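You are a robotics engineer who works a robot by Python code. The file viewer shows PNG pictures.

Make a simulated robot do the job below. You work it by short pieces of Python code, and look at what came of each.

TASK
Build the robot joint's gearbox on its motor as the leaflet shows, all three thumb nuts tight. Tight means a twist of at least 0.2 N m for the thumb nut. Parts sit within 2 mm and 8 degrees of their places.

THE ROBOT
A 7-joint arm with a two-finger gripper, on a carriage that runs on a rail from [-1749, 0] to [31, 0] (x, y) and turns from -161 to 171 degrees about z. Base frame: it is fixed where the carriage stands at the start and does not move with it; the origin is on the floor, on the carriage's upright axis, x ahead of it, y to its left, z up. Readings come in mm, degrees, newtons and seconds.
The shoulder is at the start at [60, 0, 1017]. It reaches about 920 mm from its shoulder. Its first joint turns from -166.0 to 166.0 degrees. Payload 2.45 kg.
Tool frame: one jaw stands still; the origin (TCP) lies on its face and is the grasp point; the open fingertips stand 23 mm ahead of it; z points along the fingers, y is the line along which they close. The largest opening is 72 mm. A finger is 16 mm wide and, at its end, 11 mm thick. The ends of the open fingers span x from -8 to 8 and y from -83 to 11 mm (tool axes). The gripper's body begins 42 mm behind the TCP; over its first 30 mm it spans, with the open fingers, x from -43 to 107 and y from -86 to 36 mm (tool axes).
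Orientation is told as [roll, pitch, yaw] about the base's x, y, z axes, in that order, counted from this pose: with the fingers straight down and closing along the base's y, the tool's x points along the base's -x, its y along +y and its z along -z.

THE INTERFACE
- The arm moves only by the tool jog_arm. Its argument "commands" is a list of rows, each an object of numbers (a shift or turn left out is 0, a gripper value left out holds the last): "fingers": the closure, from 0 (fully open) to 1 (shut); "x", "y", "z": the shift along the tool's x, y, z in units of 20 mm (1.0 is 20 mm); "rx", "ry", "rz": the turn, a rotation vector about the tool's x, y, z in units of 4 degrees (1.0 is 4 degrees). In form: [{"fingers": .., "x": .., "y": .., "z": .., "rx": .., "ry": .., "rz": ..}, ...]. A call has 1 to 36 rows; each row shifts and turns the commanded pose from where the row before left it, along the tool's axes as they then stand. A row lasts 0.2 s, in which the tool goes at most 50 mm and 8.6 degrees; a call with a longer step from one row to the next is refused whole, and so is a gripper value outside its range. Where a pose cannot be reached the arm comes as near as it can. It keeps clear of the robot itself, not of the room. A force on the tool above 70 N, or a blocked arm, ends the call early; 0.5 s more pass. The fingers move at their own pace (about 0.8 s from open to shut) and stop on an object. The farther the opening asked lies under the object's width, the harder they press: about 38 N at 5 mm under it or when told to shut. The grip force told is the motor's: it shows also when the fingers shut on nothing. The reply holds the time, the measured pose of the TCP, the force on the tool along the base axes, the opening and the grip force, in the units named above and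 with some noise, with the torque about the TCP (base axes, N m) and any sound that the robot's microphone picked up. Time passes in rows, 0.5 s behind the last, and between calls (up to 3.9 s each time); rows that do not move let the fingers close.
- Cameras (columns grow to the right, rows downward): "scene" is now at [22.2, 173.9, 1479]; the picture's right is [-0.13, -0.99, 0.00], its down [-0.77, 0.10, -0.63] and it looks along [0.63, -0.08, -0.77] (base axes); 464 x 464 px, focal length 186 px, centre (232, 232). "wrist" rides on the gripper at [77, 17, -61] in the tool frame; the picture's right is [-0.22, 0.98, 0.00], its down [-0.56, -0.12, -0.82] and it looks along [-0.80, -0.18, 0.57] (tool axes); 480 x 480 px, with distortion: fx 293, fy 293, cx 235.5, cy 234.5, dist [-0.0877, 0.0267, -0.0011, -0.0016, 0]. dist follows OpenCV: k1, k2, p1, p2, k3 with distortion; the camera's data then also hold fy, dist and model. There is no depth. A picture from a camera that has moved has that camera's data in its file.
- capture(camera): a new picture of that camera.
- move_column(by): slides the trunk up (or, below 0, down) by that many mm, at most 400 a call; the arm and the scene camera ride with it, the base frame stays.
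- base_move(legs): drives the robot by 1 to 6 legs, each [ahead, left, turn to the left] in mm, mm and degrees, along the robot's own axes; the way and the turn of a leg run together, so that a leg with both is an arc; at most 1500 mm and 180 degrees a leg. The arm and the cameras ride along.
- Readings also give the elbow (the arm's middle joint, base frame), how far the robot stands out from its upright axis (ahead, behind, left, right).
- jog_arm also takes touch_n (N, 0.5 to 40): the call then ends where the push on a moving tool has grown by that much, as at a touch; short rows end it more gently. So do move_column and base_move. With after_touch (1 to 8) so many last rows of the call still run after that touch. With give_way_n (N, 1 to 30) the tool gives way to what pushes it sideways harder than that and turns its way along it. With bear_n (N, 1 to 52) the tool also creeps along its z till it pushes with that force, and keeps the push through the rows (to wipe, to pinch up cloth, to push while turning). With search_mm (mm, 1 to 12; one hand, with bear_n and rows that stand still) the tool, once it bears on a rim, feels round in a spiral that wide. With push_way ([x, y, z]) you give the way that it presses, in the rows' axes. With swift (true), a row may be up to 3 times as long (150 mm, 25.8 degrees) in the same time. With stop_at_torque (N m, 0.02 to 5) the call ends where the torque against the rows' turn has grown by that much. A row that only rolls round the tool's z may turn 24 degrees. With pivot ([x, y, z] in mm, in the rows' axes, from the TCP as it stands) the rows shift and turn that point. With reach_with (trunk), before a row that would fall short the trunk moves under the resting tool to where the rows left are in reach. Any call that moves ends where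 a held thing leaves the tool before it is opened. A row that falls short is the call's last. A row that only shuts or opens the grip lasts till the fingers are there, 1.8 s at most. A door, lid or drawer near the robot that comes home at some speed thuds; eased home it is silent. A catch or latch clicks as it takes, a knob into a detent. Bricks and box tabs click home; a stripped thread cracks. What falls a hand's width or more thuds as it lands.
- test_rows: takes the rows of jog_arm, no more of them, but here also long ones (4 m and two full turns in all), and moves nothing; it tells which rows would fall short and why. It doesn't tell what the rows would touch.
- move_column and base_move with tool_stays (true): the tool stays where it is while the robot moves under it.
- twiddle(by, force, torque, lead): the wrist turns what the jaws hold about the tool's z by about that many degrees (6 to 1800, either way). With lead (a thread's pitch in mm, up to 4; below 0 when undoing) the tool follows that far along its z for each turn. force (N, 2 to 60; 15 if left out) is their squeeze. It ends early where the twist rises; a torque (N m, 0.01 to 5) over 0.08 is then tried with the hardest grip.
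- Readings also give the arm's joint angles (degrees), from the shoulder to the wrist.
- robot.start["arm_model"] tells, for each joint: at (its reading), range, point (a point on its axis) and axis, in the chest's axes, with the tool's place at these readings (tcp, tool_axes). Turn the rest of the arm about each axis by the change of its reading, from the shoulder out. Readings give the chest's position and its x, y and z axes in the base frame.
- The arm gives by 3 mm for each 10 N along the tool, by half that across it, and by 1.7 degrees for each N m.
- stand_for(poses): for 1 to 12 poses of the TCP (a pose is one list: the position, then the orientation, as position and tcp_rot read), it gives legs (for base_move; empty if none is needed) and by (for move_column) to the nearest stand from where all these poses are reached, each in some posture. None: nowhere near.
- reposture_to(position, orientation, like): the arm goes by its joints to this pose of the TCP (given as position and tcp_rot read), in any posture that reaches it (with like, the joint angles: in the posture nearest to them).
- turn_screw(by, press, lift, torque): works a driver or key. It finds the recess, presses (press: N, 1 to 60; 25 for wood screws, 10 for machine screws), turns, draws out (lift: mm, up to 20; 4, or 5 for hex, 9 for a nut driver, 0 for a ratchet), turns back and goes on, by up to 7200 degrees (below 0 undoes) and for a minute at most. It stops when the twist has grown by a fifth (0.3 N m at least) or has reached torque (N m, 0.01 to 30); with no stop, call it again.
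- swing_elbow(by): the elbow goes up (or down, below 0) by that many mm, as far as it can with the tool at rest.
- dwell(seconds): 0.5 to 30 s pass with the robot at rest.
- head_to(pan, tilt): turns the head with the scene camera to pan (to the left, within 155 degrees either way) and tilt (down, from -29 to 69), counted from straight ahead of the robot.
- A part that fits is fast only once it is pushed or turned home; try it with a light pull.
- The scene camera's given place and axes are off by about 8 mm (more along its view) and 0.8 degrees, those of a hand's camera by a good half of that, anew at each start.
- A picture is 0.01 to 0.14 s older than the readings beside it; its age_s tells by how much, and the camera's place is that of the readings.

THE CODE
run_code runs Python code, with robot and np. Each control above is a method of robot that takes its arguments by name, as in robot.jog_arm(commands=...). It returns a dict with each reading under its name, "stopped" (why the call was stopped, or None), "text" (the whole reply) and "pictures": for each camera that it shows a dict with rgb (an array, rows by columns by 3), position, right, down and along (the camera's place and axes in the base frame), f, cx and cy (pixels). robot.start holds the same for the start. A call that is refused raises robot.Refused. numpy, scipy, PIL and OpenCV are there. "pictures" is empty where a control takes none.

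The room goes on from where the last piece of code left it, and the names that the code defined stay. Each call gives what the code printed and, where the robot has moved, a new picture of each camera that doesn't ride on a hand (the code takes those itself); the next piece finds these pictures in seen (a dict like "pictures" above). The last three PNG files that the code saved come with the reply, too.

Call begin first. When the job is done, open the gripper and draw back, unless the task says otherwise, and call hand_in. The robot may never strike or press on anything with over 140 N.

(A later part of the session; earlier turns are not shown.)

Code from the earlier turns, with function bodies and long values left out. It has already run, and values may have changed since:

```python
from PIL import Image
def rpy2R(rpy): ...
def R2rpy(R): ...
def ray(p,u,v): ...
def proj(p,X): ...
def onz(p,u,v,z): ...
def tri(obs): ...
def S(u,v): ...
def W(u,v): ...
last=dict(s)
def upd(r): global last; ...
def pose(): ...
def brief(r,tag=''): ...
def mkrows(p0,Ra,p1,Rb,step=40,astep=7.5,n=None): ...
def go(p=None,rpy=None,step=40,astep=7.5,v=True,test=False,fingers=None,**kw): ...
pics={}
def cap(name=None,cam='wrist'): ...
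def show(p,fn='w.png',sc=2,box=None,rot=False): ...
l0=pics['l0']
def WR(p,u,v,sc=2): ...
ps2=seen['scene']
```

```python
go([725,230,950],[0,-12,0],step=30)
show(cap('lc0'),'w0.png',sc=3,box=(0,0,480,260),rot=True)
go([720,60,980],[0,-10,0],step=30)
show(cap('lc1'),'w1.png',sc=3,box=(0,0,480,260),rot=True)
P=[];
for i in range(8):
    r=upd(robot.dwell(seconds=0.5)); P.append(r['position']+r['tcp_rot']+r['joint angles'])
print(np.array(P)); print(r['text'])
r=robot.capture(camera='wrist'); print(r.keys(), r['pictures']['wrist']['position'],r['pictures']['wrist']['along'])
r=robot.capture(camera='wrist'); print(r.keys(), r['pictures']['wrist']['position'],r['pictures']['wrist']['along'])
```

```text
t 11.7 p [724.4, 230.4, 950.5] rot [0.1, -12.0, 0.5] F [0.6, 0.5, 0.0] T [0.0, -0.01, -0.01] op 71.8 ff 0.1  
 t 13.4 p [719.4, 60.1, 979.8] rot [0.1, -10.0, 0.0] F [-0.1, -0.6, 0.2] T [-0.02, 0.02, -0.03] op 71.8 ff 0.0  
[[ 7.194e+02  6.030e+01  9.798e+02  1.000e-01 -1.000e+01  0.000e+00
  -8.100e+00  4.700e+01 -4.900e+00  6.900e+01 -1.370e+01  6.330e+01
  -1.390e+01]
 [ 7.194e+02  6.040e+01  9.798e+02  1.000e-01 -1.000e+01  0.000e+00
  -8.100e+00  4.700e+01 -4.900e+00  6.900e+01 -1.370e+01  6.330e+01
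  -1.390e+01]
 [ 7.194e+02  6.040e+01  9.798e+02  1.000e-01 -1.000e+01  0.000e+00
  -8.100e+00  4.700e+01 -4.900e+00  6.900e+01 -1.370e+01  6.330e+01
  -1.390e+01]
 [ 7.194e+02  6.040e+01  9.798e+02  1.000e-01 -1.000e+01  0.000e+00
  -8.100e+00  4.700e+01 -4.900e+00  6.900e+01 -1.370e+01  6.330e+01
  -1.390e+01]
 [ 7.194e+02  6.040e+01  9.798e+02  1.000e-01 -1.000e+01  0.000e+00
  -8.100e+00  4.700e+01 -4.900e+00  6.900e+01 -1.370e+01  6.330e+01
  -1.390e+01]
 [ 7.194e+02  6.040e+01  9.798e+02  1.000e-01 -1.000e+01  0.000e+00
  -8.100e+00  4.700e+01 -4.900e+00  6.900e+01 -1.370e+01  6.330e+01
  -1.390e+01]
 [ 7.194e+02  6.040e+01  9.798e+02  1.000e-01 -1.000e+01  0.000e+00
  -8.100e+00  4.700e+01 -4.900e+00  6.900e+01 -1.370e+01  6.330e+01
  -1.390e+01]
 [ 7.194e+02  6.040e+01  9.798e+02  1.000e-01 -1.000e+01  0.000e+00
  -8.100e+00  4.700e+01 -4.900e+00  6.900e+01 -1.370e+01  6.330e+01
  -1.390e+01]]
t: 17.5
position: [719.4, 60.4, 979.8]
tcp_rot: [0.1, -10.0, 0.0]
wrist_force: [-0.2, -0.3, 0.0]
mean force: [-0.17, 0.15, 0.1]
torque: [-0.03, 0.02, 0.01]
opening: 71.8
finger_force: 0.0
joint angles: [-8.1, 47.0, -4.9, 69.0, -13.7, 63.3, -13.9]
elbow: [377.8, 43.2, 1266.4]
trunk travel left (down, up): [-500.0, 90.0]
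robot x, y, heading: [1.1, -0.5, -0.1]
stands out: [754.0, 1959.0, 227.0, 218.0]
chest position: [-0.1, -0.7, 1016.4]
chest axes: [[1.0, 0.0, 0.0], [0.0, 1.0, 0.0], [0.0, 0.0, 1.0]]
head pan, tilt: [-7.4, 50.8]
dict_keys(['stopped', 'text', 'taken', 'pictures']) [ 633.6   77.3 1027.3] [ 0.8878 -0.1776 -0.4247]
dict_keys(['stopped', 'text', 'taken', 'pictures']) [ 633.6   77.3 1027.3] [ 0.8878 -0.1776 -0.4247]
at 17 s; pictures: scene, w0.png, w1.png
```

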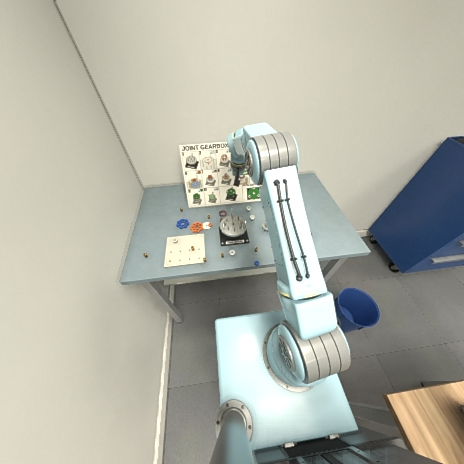

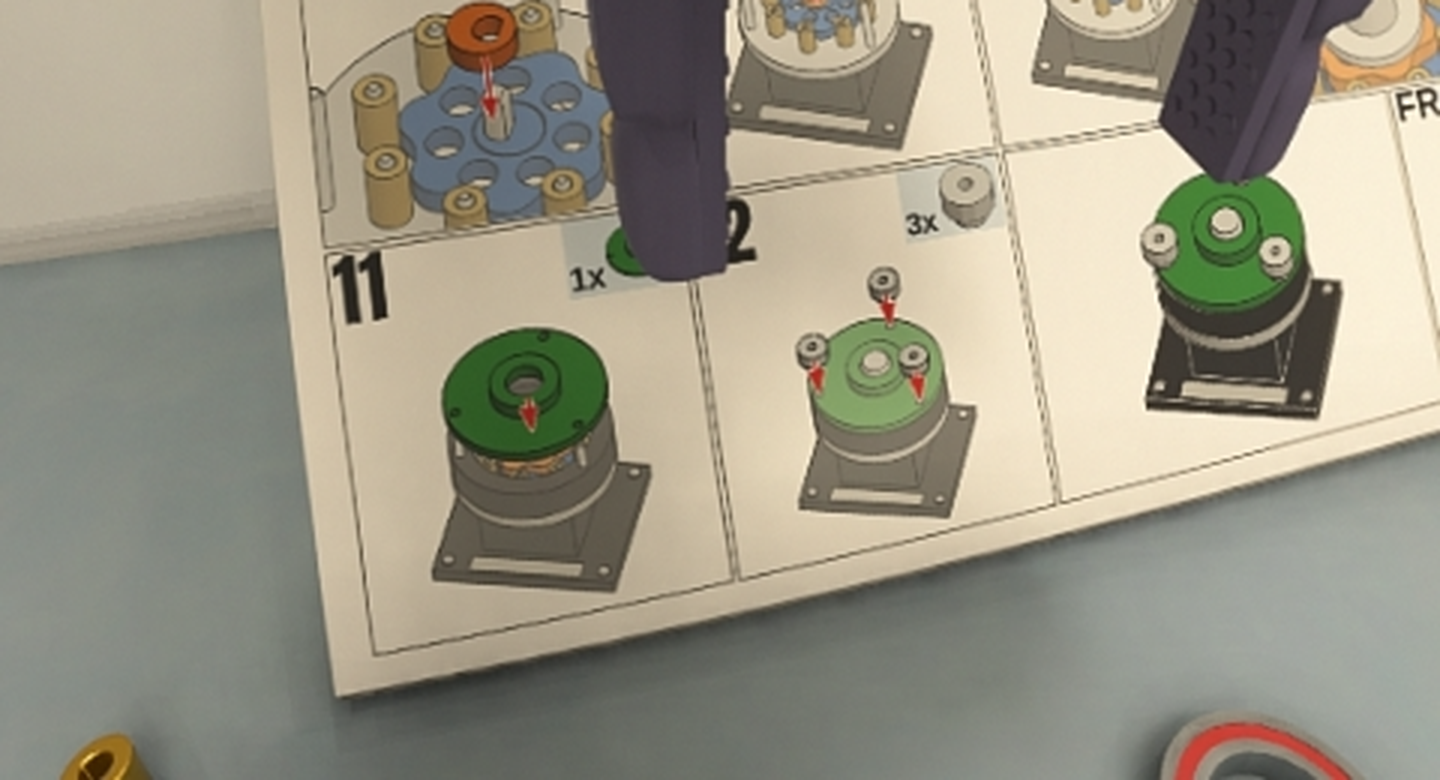

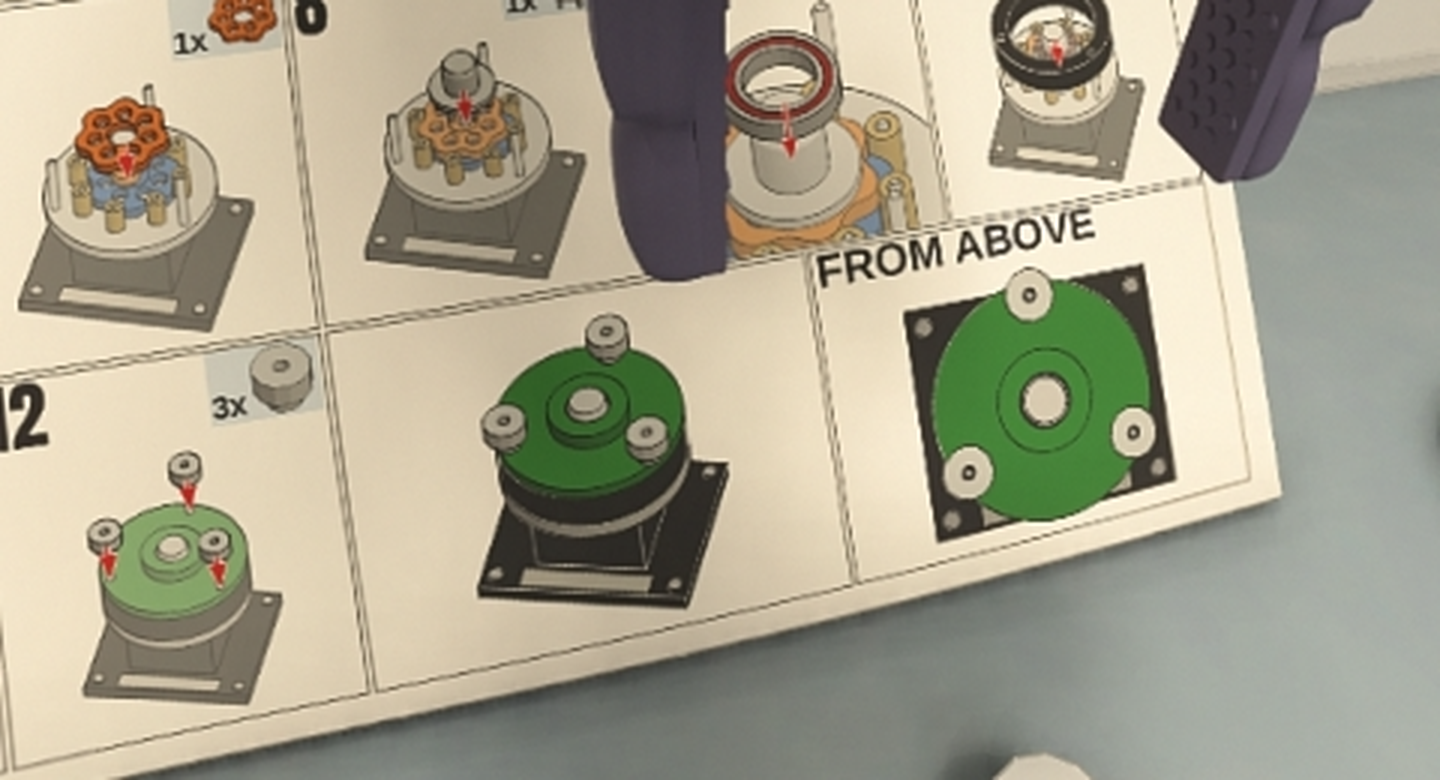

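```python
np.set_printoptions(precision=2,suppress=True,linewidth=160)
go([600,-60,1020],[0,10,0],step=30)
go([600,-60,990],[0,30,0],step=30)
show(cap('t0'),'w0.png',sc=3,box=(0,0,480,330),rot=True)
go([610,130,990],[0,30,0],step=30)
show(cap('t1'),'w1.png',sc=3,box=(0,0,480,330),rot=True)
go([610,320,990],[0,30,0],step=30)
show(cap('t2'),'w2.png',sc=3,box=(0,0,480,330),rot=True)
print(last['text'])
```

```text
t 19.1 p [600.4, -58.5, 1019.6] rot [-0.1, 10.1, -0.4] F [0.4, -0.4, -0.8] T [-0.03, 0.03, 0.0] op 71.8 ff 0.2  
 t 20.1 p [599.5, -61.3, 991.4] rot [0.1, 29.7, 0.1] F [-0.1, -0.2, 0.4] T [0.0, 0.01, -0.05] op 71.8 ff 0.0  
 t 22.0 p [609.9, 129.9, 987.8] rot [-0.1, 30.4, 0.0] F [-0.6, 0.7, -0.1] T [-0.04, 0.02, -0.01] op 71.8 ff 0.0  
 t 23.8 p [609.8, 319.9, 990.0] rot [-0.2, 29.8, 0.0] F [0.2, 0.1, 0.3] T [0.02, -0.03, 0.0] op 71.8 ff 0.0  
t: 23.8
position: [609.8, 319.9, 990.0]
tcp_rot: [-0.2, 29.8, 0.0]
wrist_force: [0.2, 0.1, 0.3]
torque: [0.02, -0.03, 0.0]
opening: 71.8
finger_force: 0.0
joint angles: [-27.0, 67.4, -1.5, 27.3, -43.8, 146.2, -30.4]
elbow: [406.6, 177.0, 1138.6]
joints allow a turn about the tool's z of: [230.0, -150.0]
trunk travel left (down, up): [-500.0, 90.0]
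robot x, y, heading: [1.1, -0.5, -0.1]
stands out: [763.0, 1959.0, 384.0, 218.0]
chest position: [-0.2, -0.9, 1016.4]
chest axes: [[1.0, -0.0001, 0.0001], [0.0001, 1.0, 0.0002], [-0.0001, -0.0002, 1.0]]
head pan, tilt: [-7.4, 50.8]
at 24 s; pictures: scene, w0.png, w1.png, w2.png
```

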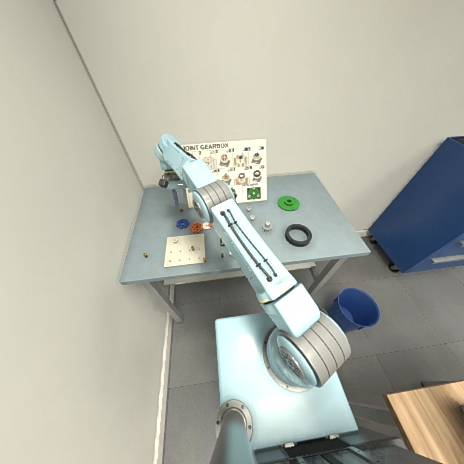

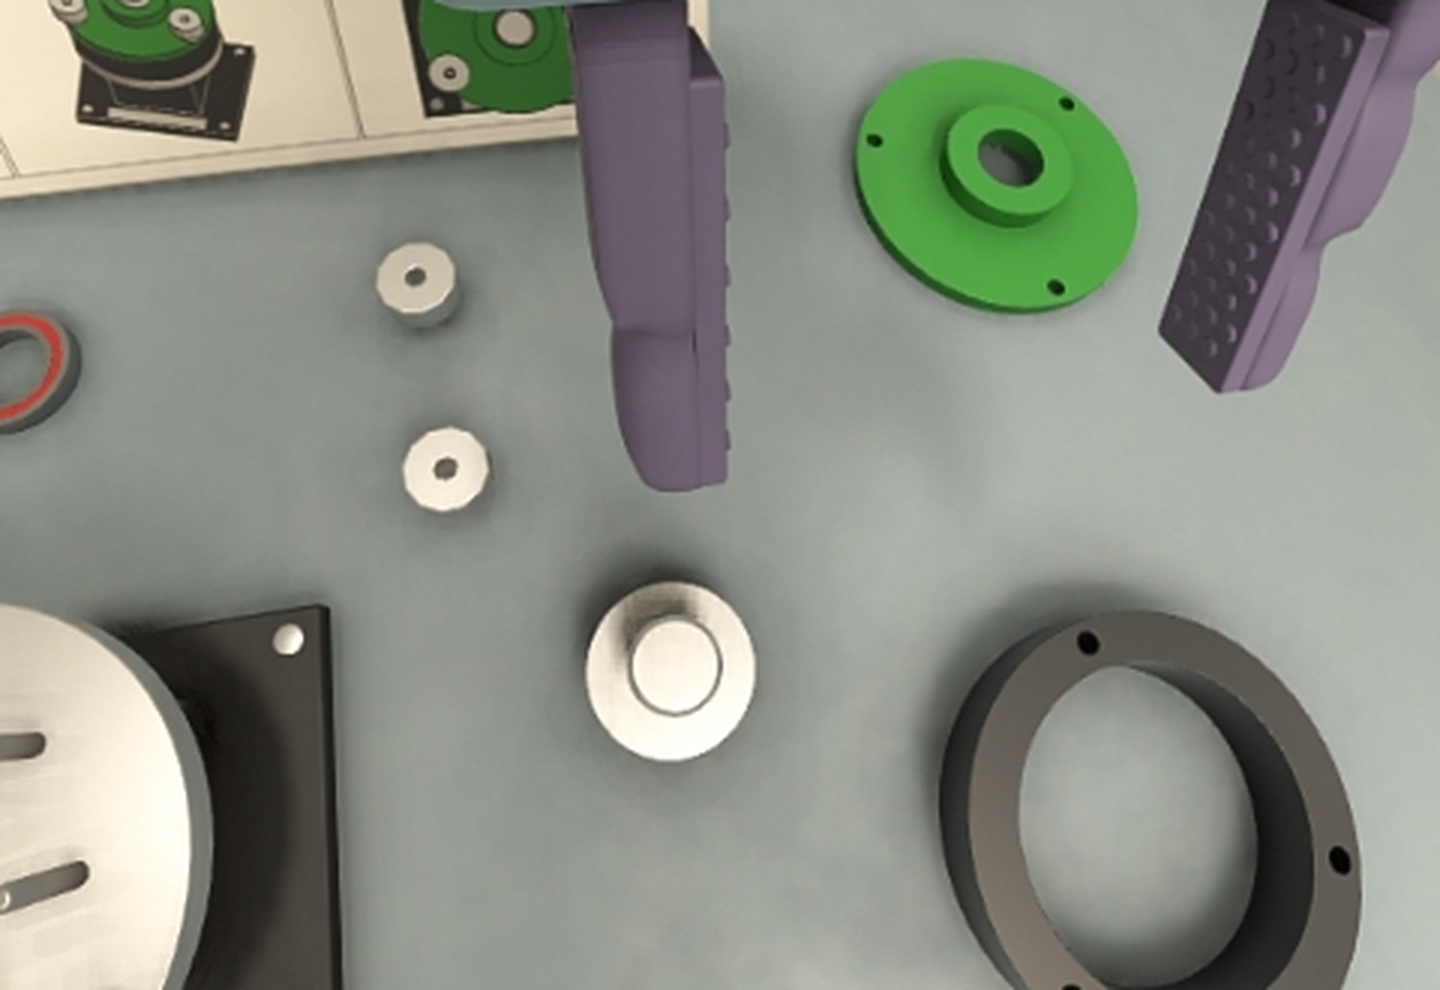

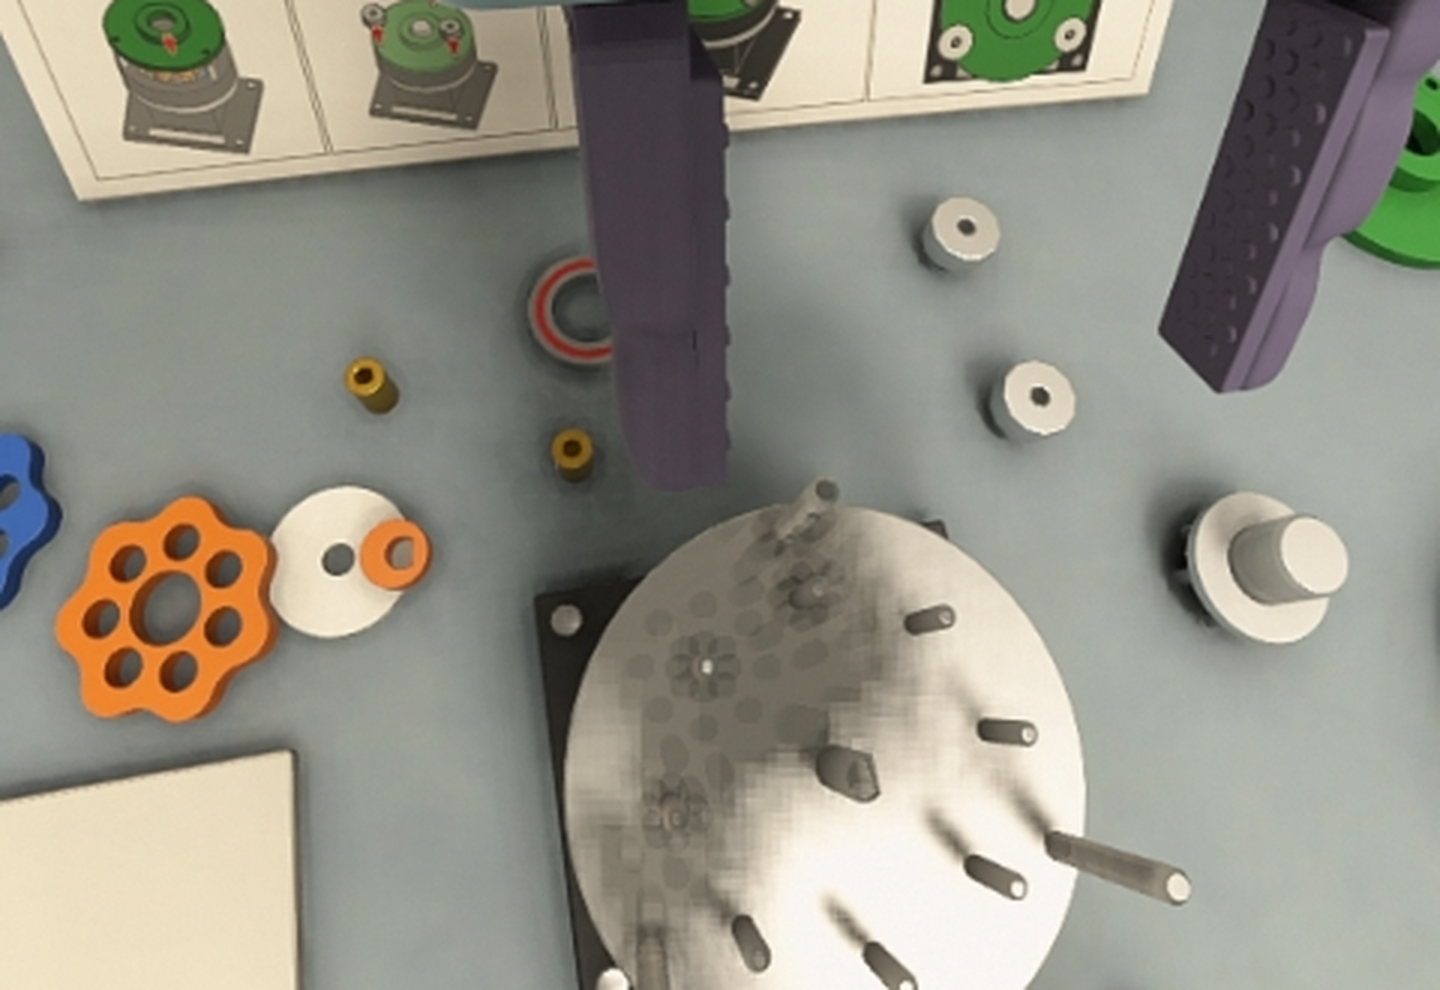

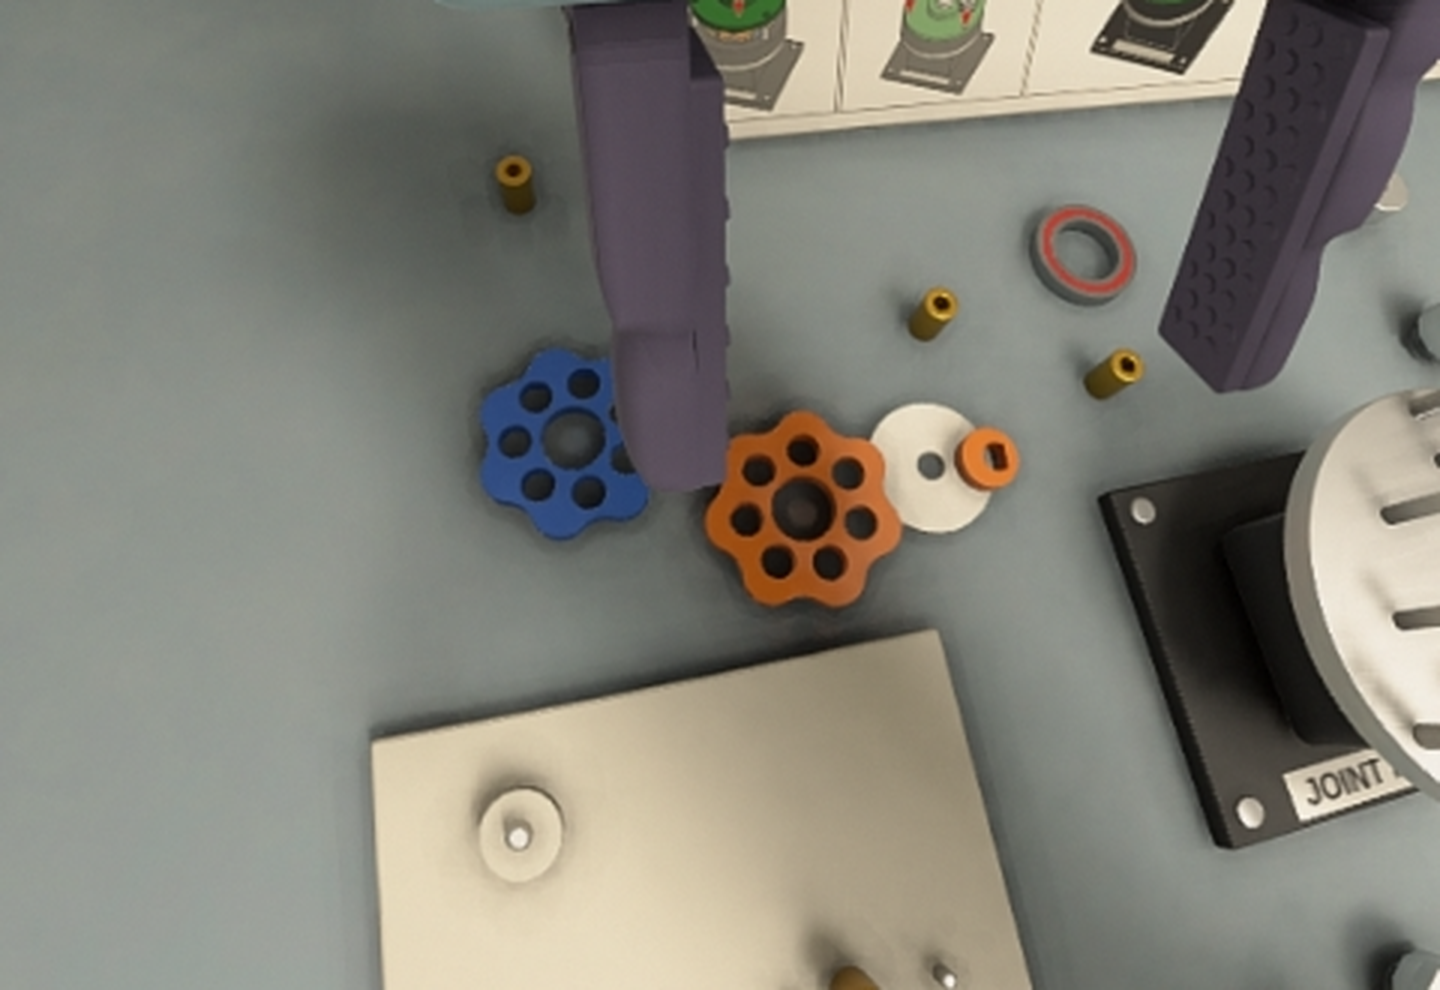

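```python
go([500,380,970],[0,25,0],step=30)
show(cap('t3'),'w0.png',sc=3,box=(0,0,480,330),rot=True)
go([490,200,980],[0,25,0],step=30)
show(cap('t4'),'w1.png',sc=3,box=(0,0,480,330),rot=True)
go([480,0,970],[0,25,0],step=30)
show(cap('t5'),'w2.png',sc=3,box=(0,0,480,330),rot=True)
print(last['joint angles'])
```

```text
t 25.1 p [498.8, 380.6, 970.3] rot [-0.2, 25.0, 0.1] F [-0.7, 0.1, 0.7] T [-0.01, -0.02, 0.0] op 71.8 ff 0.0  
 t 26.9 p [489.7, 198.8, 977.3] rot [0.2, 25.0, 0.1] F [1.3, 0.0, 0.1] T [-0.03, -0.01, 0.04] op 71.8 ff 0.0  
 t 28.7 p [479.1, 0.6, 971.0] rot [0.3, 25.0, 0.1] F [0.2, -0.9, 0.2] T [0.01, 0.0, -0.01] op 71.8 ff 0.1  
[-8.0, 32.0, -10.9, 104.7, -18.2, 81.9, -29.1]
at 29 s; pictures: scene, w0.png, w1.png, w2.png
```

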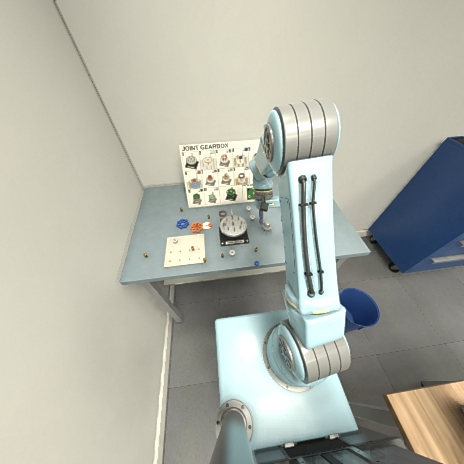

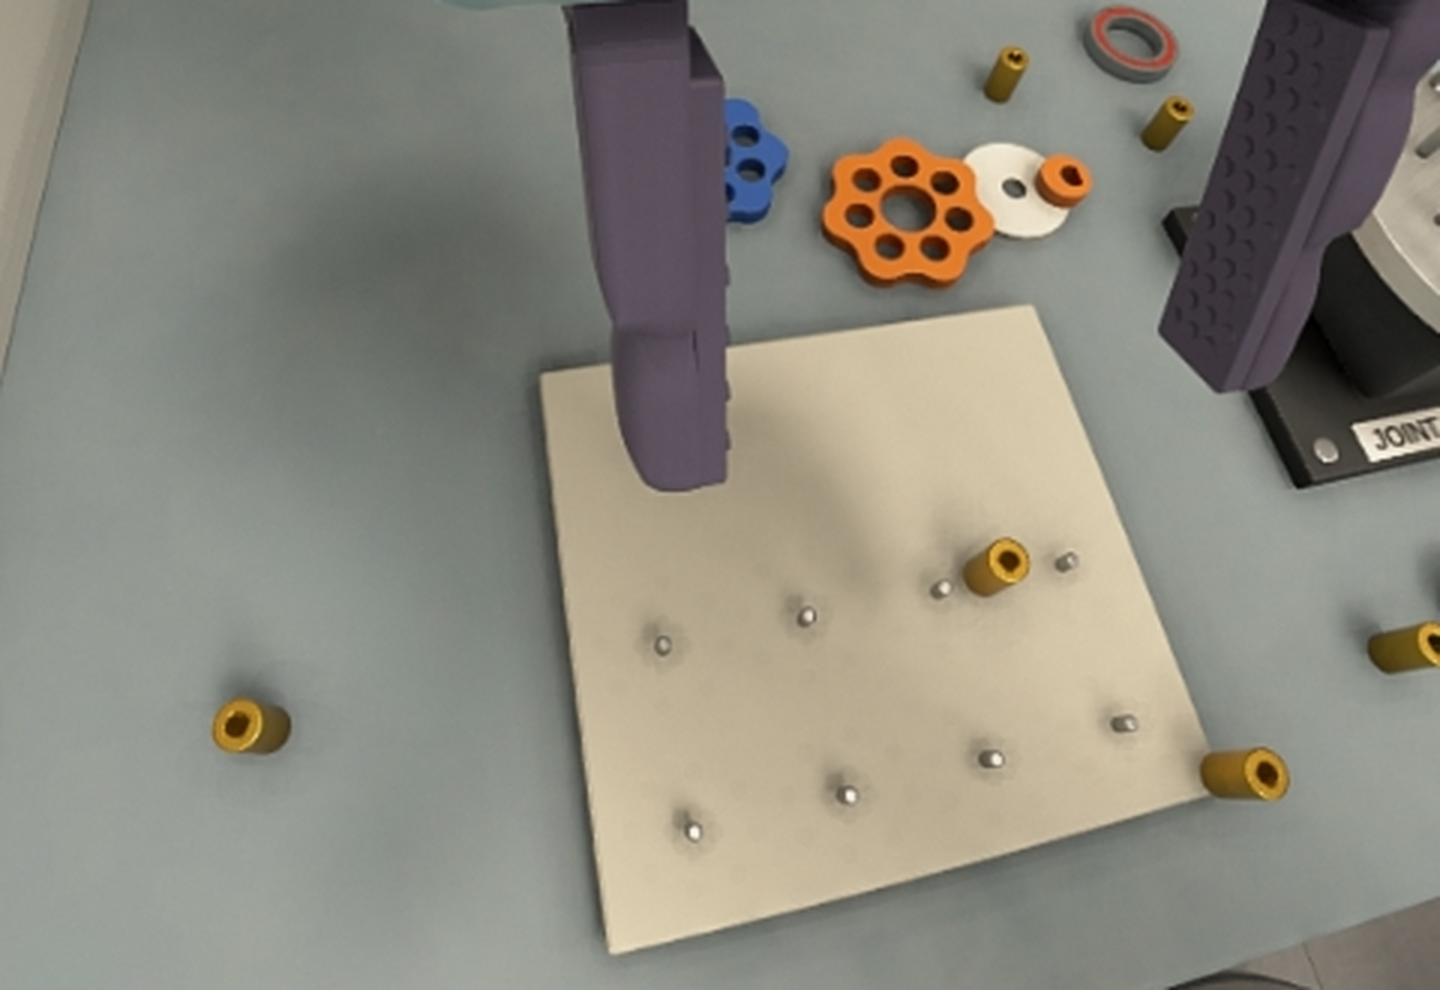

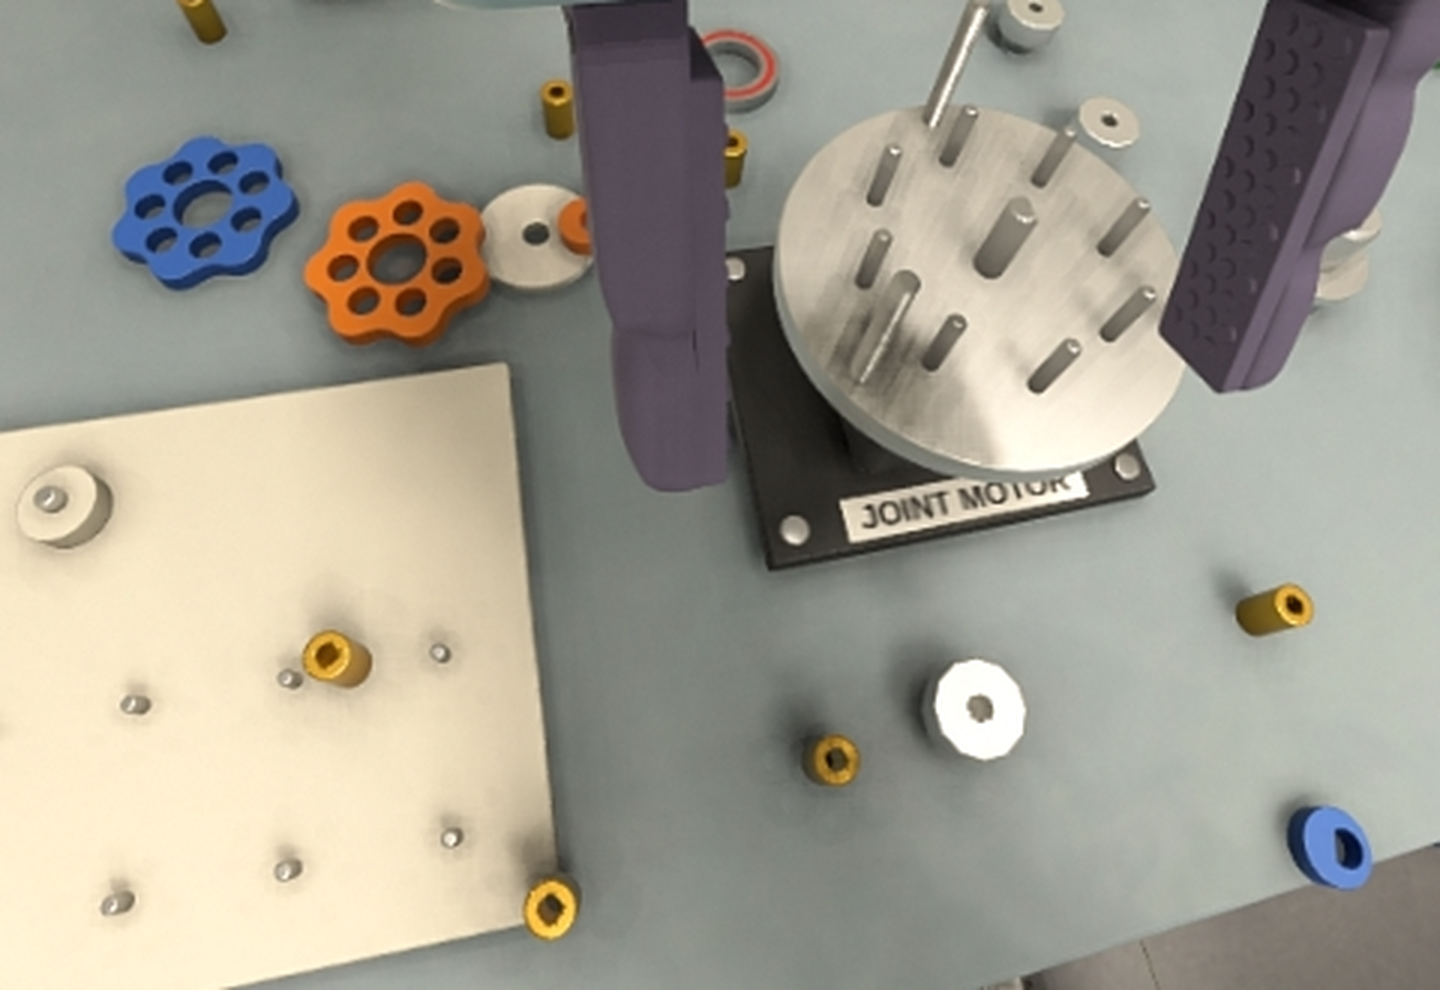

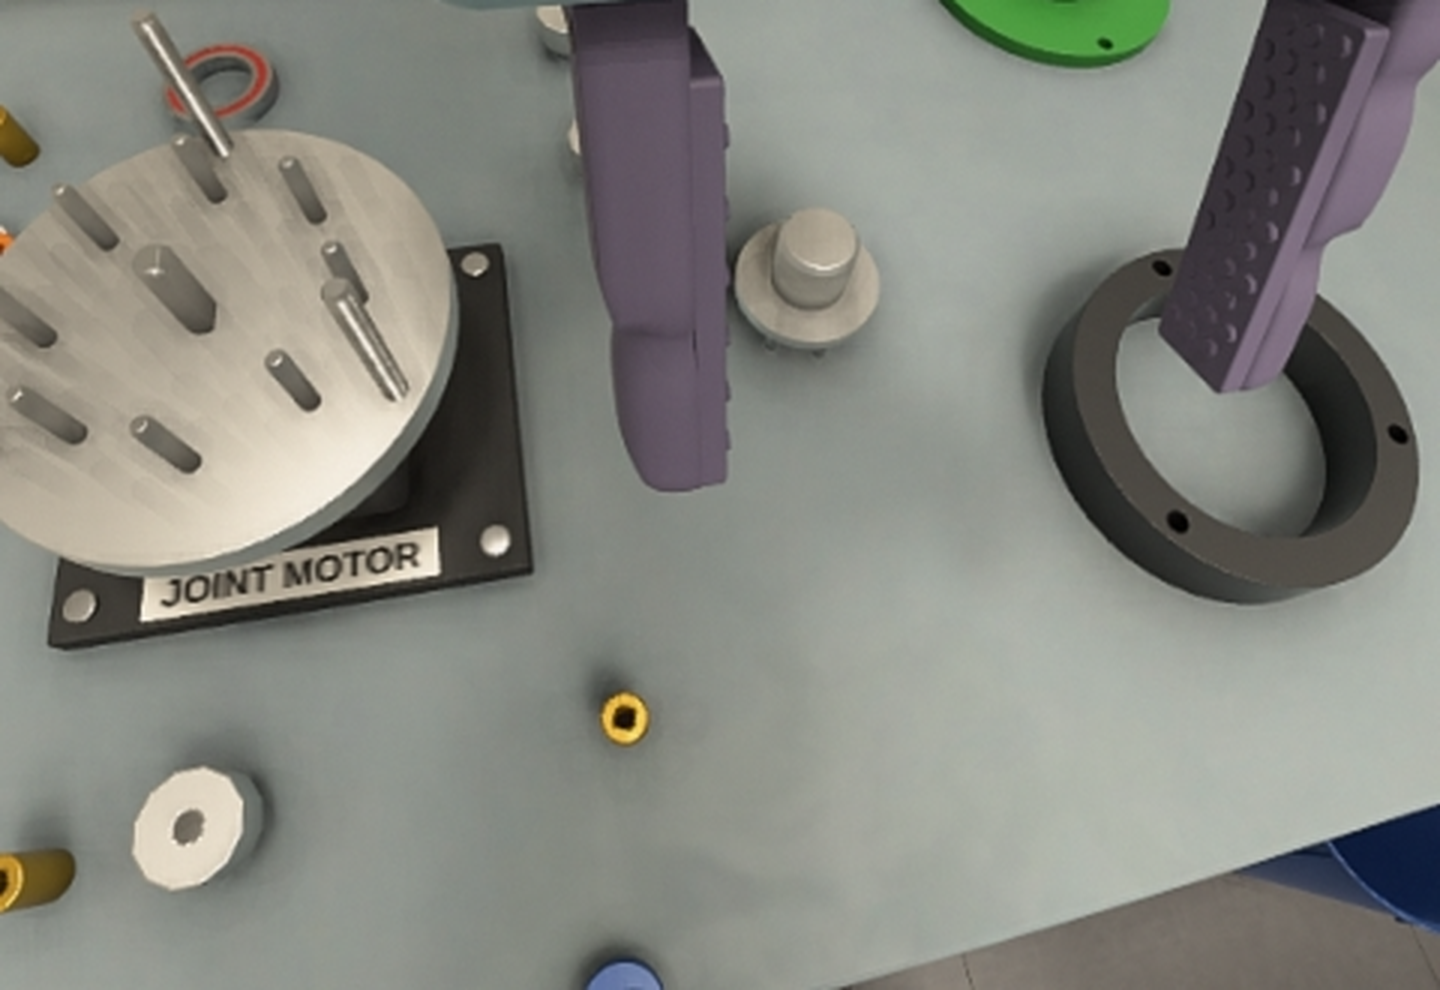

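```python
go([500,20,980],[0,0,0],step=30)
def jog(rows,**kw):
    r=upd(robot.jog_arm(commands=rows,**kw)); return r
for rows in [[{}],[{}],[{'x':0.025}],[{'x':0.025}],[{'x':0.025}],[{'x':-0.025}],[{'x':-0.025}],[{'y':0.025}],[{'y':0.025}],[{'y':-0.025}],[{'y':-0.025}],[{'z':0.025}],[{'z':0.025}],[{'z':-0.025}],[{'z':-0.025}],[{'z':1}],[{'z':-1}],[{'z':1}],[{'z':-1}],[{'x':1}],[{'x':-1}],[{'y':1}],[{'y':-1}],[{}]]:
    r=jog(rows); print(rows,r['t'],r['position'],r['tcp_rot'],r['chest position'])
```

```text
t 30.0 p [502.3, 21.8, 981.3] rot [-0.4, 0.0, -0.3] F [0.4, 1.1, -0.3] T [0.03, 0.0, -0.01] op 71.8 ff 0.1  
[{}] 30.3 [500.2, 20.0, 981.0] [-0.4, 0.0, -0.3] [-0.1, -0.7, 1016.8]
[{}] 30.6 [500.2, 19.9, 981.0] [-0.4, 0.0, -0.3] [-0.1, -0.7, 1016.8]
[{'x': 0.025}] 31.3 [500.1, 20.0, 980.9] [-0.4, 0.0, -0.3] [-0.2, -0.7, 1016.8]
[{'x': 0.025}] 31.6 [500.6, 20.0, 980.8] [-0.4, 0.0, -0.3] [-0.1, -0.7, 1016.8]
[{'x': 0.025}] 32.1 [500.0, 21.7, 981.1] [-0.4, 0.0, -0.3] [-0.2, -0.7, 1016.8]
[{'x': -0.025}] 32.4 [500.1, 21.8, 981.1] [-0.4, 0.0, -0.3] [-0.1, -0.7, 1016.8]
[{'x': -0.025}] 32.8 [499.8, 20.4, 981.2] [-0.4, 0.0, -0.3] [0.0, -0.7, 1016.8]
[{'y': 0.025}] 33.3 [500.9, 21.0, 980.1] [-0.4, 0.0, -0.3] [-0.1, -0.6, 1016.8]
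[{'y': 0.025}] 33.6 [500.9, 21.0, 980.0] [-0.4, 0.0, -0.3] [-0.1, -0.7, 1016.8]
[{'y': -0.025}] 33.9 [500.9, 20.9, 980.0] [-0.4, 0.0, -0.3] [-0.1, -0.7, 1016.8]
[{'y': -0.025}] 34.4 [499.6, 19.9, 981.4] [-0.4, 0.0, -0.3] [-0.1, -0.8, 1016.8]
[{'z': 0.025}] 34.9 [500.3, 20.3, 979.7] [-0.4, 0.0, -0.3] [0.0, -0.7, 1016.8]
[{'z': 0.025}] 35.2 [500.2, 20.3, 979.6] [-0.4, 0.0, -0.3] [-0.1, -0.7, 1016.8]
[{'z': -0.025}] 35.5 [500.2, 20.3, 979.7] [-0.4, 0.0, -0.3] [-0.1, -0.7, 1016.8]
[{'z': -0.025}] 36.0 [500.6, 20.5, 981.3] [-0.4, 0.0, -0.3] [-0.2, -0.7, 1016.8]
[{'z': 1}] 36.6 [501.6, 20.5, 959.7] [-0.4, 0.0, -0.3] [0.1, -0.7, 1016.8]
[{'z': -1}] 37.2 [500.5, 19.9, 979.4] [-0.4, 0.0, -0.3] [0.1, -0.7, 1016.8]
[{'z': 1}] 37.8 [502.0, 20.3, 960.2] [-0.4, 0.0, -0.3] [-0.3, -0.7, 1016.9]
[{'z': -1}] 38.5 [500.6, 20.2, 980.9] [-0.4, 0.0, -0.3] [0.1, -0.7, 1016.8]
[{'x': 1}] 39.1 [481.9, 20.4, 979.9] [-0.4, 0.0, -0.3] [0.1, -0.7, 1016.8]
[{'x': -1}] 39.7 [500.7, 19.8, 980.9] [-0.4, 0.0, -0.3] [-0.3, -0.7, 1016.8]
[{'y': 1}] 40.2 [500.1, 41.3, 980.8] [-0.4, 0.0, -0.3] [-0.1, -0.7, 1016.8]
[{'y': -1}] 40.7 [500.0, 20.2, 980.4] [-0.3, 0.0, -0.3] [-0.1, -0.6, 1016.8]
[{}] 40.9 [500.0, 20.3, 980.4] [-0.4, 0.0, -0.3] [-0.1, -0.7, 1016.8]
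at 41 s; pictures: scene
```

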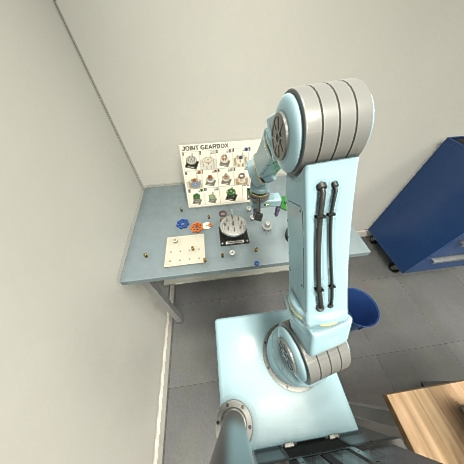

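```python
def T(rows,**kw):
    p0=np.array(last['position']); r=jog(rows,**kw); print(rows[0],len(rows),kw,r['t'],r['position'],r['tcp_rot'],np.array(r['position'])-p0)
for i in range(3): T([{}]*4)
for i in range(8): T([{'x':0.025}]+[{}]*4)
for i in range(6): T([{'y':0.01}]+[{}]*4)
for i in range(4): T([{'y':-0.1}]+[{}]*4)
for i in range(4): T([{'x':-0.05}]+[{}]*4,touch_n=5)
```

```text
{} 4 {} 41.8 [500.0, 20.3, 980.4] [-0.4, 0.0, -0.3] [0. 0. 0.]
{} 4 {} 42.7 [500.0, 20.3, 980.4] [-0.4, 0.0, -0.3] [0. 0. 0.]
{} 4 {} 43.6 [500.0, 20.3, 980.4] [-0.4, 0.0, -0.3] [0. 0. 0.]
{'x': 0.025} 5 {} 44.7 [500.0, 20.3, 980.4] [-0.4, 0.0, -0.3] [0. 0. 0.]
{'x': 0.025} 5 {} 45.8 [499.6, 20.8, 980.2] [-0.4, 0.0, -0.3] [-0.4  0.5 -0.2]
{'x': 0.025} 5 {} 46.9 [499.6, 20.8, 980.2] [-0.4, 0.0, -0.3] [0. 0. 0.]
{'x': 0.025} 5 {} 48.0 [497.8, 20.8, 979.6] [-0.4, 0.0, -0.3] [-1.8  0.  -0.6]
{'x': 0.025} 5 {} 49.1 [497.8, 20.8, 979.6] [-0.4, 0.0, -0.3] [0. 0. 0.]
{'x': 0.025} 5 {} 50.2 [497.3, 20.8, 979.5] [-0.4, 0.0, -0.3] [-0.5  0.  -0.1]
{'x': 0.025} 5 {} 51.3 [497.9, 20.8, 979.4] [-0.4, 0.0, -0.3] [ 0.6  0.  -0.1]
{'x': 0.025} 5 {} 52.4 [497.1, 20.7, 979.1] [-0.4, 0.0, -0.3] [-0.8 -0.1 -0.3]
{'y': 0.01} 5 {} 53.5 [497.1, 20.7, 979.1] [-0.4, 0.0, -0.3] [0. 0. 0.]
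{'y': 0.01} 5 {} 54.6 [497.2, 20.7, 979.1] [-0.4, 0.0, -0.3] [0.1 0.  0. ]
{'y': 0.01} 5 {} 55.7 [497.2, 20.7, 979.1] [-0.4, 0.0, -0.3] [0. 0. 0.]
{'y': 0.01} 5 {} 56.8 [497.1, 20.7, 979.1] [-0.4, 0.0, -0.3] [-0.1  0.   0. ]
{'y': 0.01} 5 {} 57.9 [496.5, 22.7, 980.1] [-0.4, 0.0, -0.3] [-0.6  2.   1. ]
{'y': 0.01} 5 {} 59.0 [496.5, 22.7, 980.1] [-0.4, 0.0, -0.3] [0. 0. 0.]
{'y': -0.1} 5 {} 60.1 [496.4, 19.4, 981.3] [-0.4, 0.0, -0.3] [-0.1 -3.3  1.2]
{'y': -0.1} 5 {} 61.2 [495.9, 18.7, 979.4] [-0.4, 0.0, -0.3] [-0.5 -0.7 -1.9]
{'y': -0.1} 5 {} 62.3 [496.3, 16.4, 980.8] [-0.4, 0.0, -0.3] [ 0.4 -2.3  1.4]
{'y': -0.1} 5 {} 63.4 [497.0, 14.0, 979.7] [-0.4, 0.0, -0.3] [ 0.7 -2.4 -1.1]
{'x': -0.05} 5 {'touch_n': 5} 64.6 [497.5, 14.0, 979.8] [-0.4, 0.0, -0.3] [0.5 0.  0.1]
{'x': -0.05} 5 {'touch_n': 5} 65.8 [497.6, 14.2, 980.1] [-0.4, 0.0, -0.3] [0.1 0.2 0.3]
{'x': -0.05} 5 {'touch_n': 5} 67.0 [498.7, 13.7, 980.6] [-0.4, 0.0, -0.3] [ 1.1 -0.5  0.5]
{'x': -0.05} 5 {'touch_n': 5} 68.2 [499.6, 12.3, 980.1] [-0.4, 0.0, -0.3] [ 0.9 -1.4 -0.5]
at 68 s; pictures: scene
```

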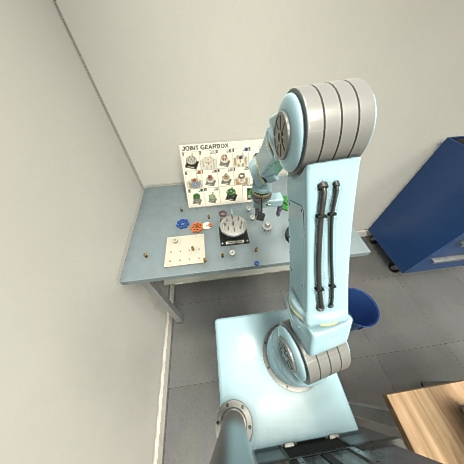

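```python
def C(by,**kw):
    p0=np.array(last['position']); r=upd(robot.move_column(by=by,**kw)); print('col',by,kw,r['t'],r['position'],r['tcp_rot'],np.array(r['position'])-p0,r['chest position'],r['stopped'])
for by in [-10,-10,-3,-1,-0.5,0.5,1,23]: C(by)
C(-10,touch_n=3);C(10,touch_n=3)
print(last['text'])
for i in range(3):
    T([{}]*2,bear_n=2); print(last['text'] if i==0 else '')
    dz=980-last['position'][2]
    T([{'z':-dz/20/3}]*3)
```

```text
col -10 {} 68.9 [500.7, 14.6, 970.0] [-0.4, 0.0, -0.3] [  1.1   2.3 -10.1] [0.6, 0.7, 1007.7] None
col -10 {} 69.5 [502.0, 14.4, 960.4] [-0.4, 0.0, -0.3] [ 1.3 -0.2 -9.6] [0.2, 0.1, 998.4] None
col -3 {} 70.0 [500.3, 14.4, 956.8] [-0.4, 0.0, -0.3] [-1.7  0.  -3.6] [0.7, -0.9, 994.3] None
col -1 {} 70.6 [501.6, 14.0, 956.2] [-0.4, 0.0, -0.3] [ 1.3 -0.4 -0.6] [0.7, -0.9, 994.6] None
col -0.5 {} 71.0 [501.5, 14.0, 956.2] [-0.4, 0.0, -0.3] [-0.1  0.   0. ] [0.6, -0.9, 994.6] None
col 0.5 {} 71.5 [501.5, 14.0, 956.2] [-0.4, 0.0, -0.3] [0. 0. 0.] [0.6, -0.9, 994.6] None
col 1 {} 72.1 [500.6, 14.1, 957.8] [-0.4, 0.0, -0.3] [-0.9  0.1  1.6] [0.5, -0.9, 994.7] None
col 23 {} 73.1 [500.9, 12.3, 980.9] [-0.4, 0.0, -0.3] [ 0.3 -1.8 23.1] [0.2, -0.3, 1015.4] None
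col -10 {'touch_n': 3} 74.2 [500.8, 13.7, 971.3] [-0.4, 0.0, -0.3] [-0.1  1.4 -9.6] [0.3, -0.4, 1008.3] None
col 10 {'touch_n': 3} 75.5 [500.4, 13.1, 979.7] [-0.4, 0.0, -0.3] [-0.4 -0.6  8.4] [-0.6, -0.5, 1017.4] None
t: 75.5
position: [500.4, 13.1, 979.7]
tcp_rot: [-0.4, 0.0, -0.3]
wrist_force: [-0.4, 0.3, 0.0]
torque: [-0.02, -0.01, 0.0]
opening: 71.8
finger_force: 0.1
joint angles: [-11.2, 23.4, -11.8, 114.6, -6.5, 49.6, -17.0]
elbow: [254.6, 31.8, 1373.6]
trunk travel left (down, up): [-500.0, 90.0]
robot x, y, heading: [1.1, -0.5, -0.1]
stands out: [556.0, 1959.0, 227.0, 218.0]
chest position: [-0.6, -0.5, 1017.4]
chest axes: [[1.0, 0.0, 0.0], [0.0, 1.0, -0.0001], [0.0, 0.0001, 1.0]]
head pan, tilt: [-7.4, 50.8]
{} 2 {'bear_n': 2} 76.1 [500.6, 13.8, 978.9] [-0.4, 0.0, -0.3] [ 0.2  0.7 -0.8]
t: 76.1
position: [500.6, 13.8, 978.9]
tcp_rot: [-0.4, 0.0, -0.3]
wrist_force: [-0.4, 0.1, -0.3]
mean force: [-0.42, 0.04, 0.18]
torque: [0.04, 0.01, 0.02]
opening: 71.8
finger_force: 0.1
joint angles: [-11.2, 23.5, -11.8, 114.7, -6.5, 49.5, -17.0]
elbow: [254.6, 31.8, 1373.6]
joints allow a turn about the tool's z of: [310.0, -200.0]
trunk travel left (down, up): [-500.0, 90.0]
robot x, y, heading: [1.1, -0.5, -0.1]
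stands out: [556.0, 1959.0, 227.0, 219.0]
chest position: [-0.5, -0.5, 1017.3]
chest axes: [[1.0, 0.0, -0.0001], [0.0, 1.0, 0.0], [0.0001, 0.0, 1.0]]
head pan, tilt: [-7.4, 50.8]
{'z': -0.01833333333333371} 3 {} 76.8 [501.5, 15.4, 979.5] [-0.4, 0.0, -0.3] [0.9 1.6 0.6]
{} 2 {'bear_n': 2} 77.5 [501.6, 14.6, 979.5] [-0.4, 0.0, -0.3] [ 0.1 -0.8  0. ]

{'z': -0.008333333333333333} 3 {} 78.2 [502.2, 14.5, 980.2] [-0.4, 0.0, -0.3] [ 0.6 -0.1  0.7]
{} 2 {'bear_n': 2} 78.9 [500.8, 15.1, 978.9] [-0.4, 0.0, -0.3] [-1.4  0.6 -1.3]

{'z': -0.01833333333333371} 3 {} 79.6 [500.6, 14.8, 979.4] [-0.4, 0.0, -0.3] [-0.2 -0.3  0.5]
at 80 s; pictures: scene
```

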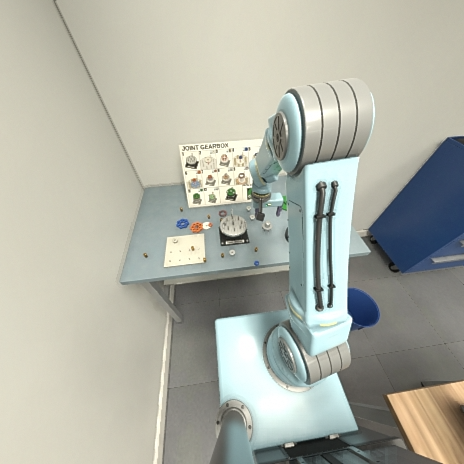

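```python
for i in range(4):
    T([{}]*5,bear_n=3)
    T([{}]*5,bear_n=3)
    dz=990-last['position'][2]
    T([{'z':-dz/20/3}]*3+[{}]*2)
print(last['text'])
```

```text
{} 5 {'bear_n': 3} 80.9 [501.7, 14.8, 975.3] [-0.4, 0.0, -0.3] [ 1.1  0.  -4.1]
{} 5 {'bear_n': 3} 82.2 [499.9, 14.8, 969.7] [-0.4, 0.0, -0.3] [-1.8  0.  -5.6]
{'z': -0.33833333333333254} 5 {} 83.3 [501.6, 13.3, 990.1] [-0.4, 0.0, -0.3] [ 1.7 -1.5 20.4]
{} 5 {'bear_n': 3} 84.7 [501.0, 14.0, 983.8] [-0.4, 0.0, -0.3] [-0.6  0.7 -6.3]
{} 5 {'bear_n': 3} 86.0 [501.9, 13.9, 979.9] [-0.4, 0.0, -0.3] [ 0.9 -0.1 -3.9]
{'z': -0.1683333333333337} 5 {} 87.1 [500.6, 13.2, 990.6] [-0.4, 0.0, -0.3] [-1.3 -0.7 10.7]
{} 5 {'bear_n': 3} 88.5 [501.1, 13.7, 984.6] [-0.4, 0.0, -0.3] [ 0.5  0.5 -6. ]
{} 5 {'bear_n': 3} 89.8 [501.6, 14.9, 979.1] [-0.4, 0.0, -0.3] [ 0.5  1.2 -5.5]
{'z': -0.18166666666666628} 5 {} 90.9 [500.7, 14.1, 989.0] [-0.4, 0.0, -0.3] [-0.9 -0.8  9.9]
{} 5 {'bear_n': 3} 92.3 [500.0, 14.3, 984.9] [-0.4, 0.0, -0.3] [-0.7  0.2 -4.1]
{} 5 {'bear_n': 3} 93.6 [501.4, 13.8, 980.6] [-0.4, 0.0, -0.3] [ 1.4 -0.5 -4.3]
{'z': -0.1566666666666663} 5 {} 94.7 [501.6, 14.2, 989.0] [-0.4, 0.0, -0.3] [0.2 0.4 8.4]
t: 94.7
position: [501.6, 14.2, 989.0]
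tcp_rot: [-0.4, 0.0, -0.3]
wrist_force: [-0.1, 0.3, -0.2]
mean force: [0.19, -0.14, -0.04]
torque: [0.02, -0.02, 0.03]
opening: 71.8
finger_force: 0.0
joint angles: [-11.1, 22.5, -11.6, 113.9, -7.5, 51.3, -17.1]
elbow: [249.0, 30.0, 1376.1]
joints allow a turn about the tool's z of: [310.0, -200.0]
trunk travel left (down, up): [-500.0, 90.0]
robot x, y, heading: [1.1, -0.5, -0.1]
stands out: [556.0, 1959.0, 227.0, 218.0]
chest position: [-0.6, -0.5, 1017.3]
chest axes: [[1.0, 0.0, 0.0], [0.0, 1.0, 0.0], [0.0, 0.0, 1.0]]
head pan, tilt: [-7.4, 50.8]
at 95 s; pictures: scene
```

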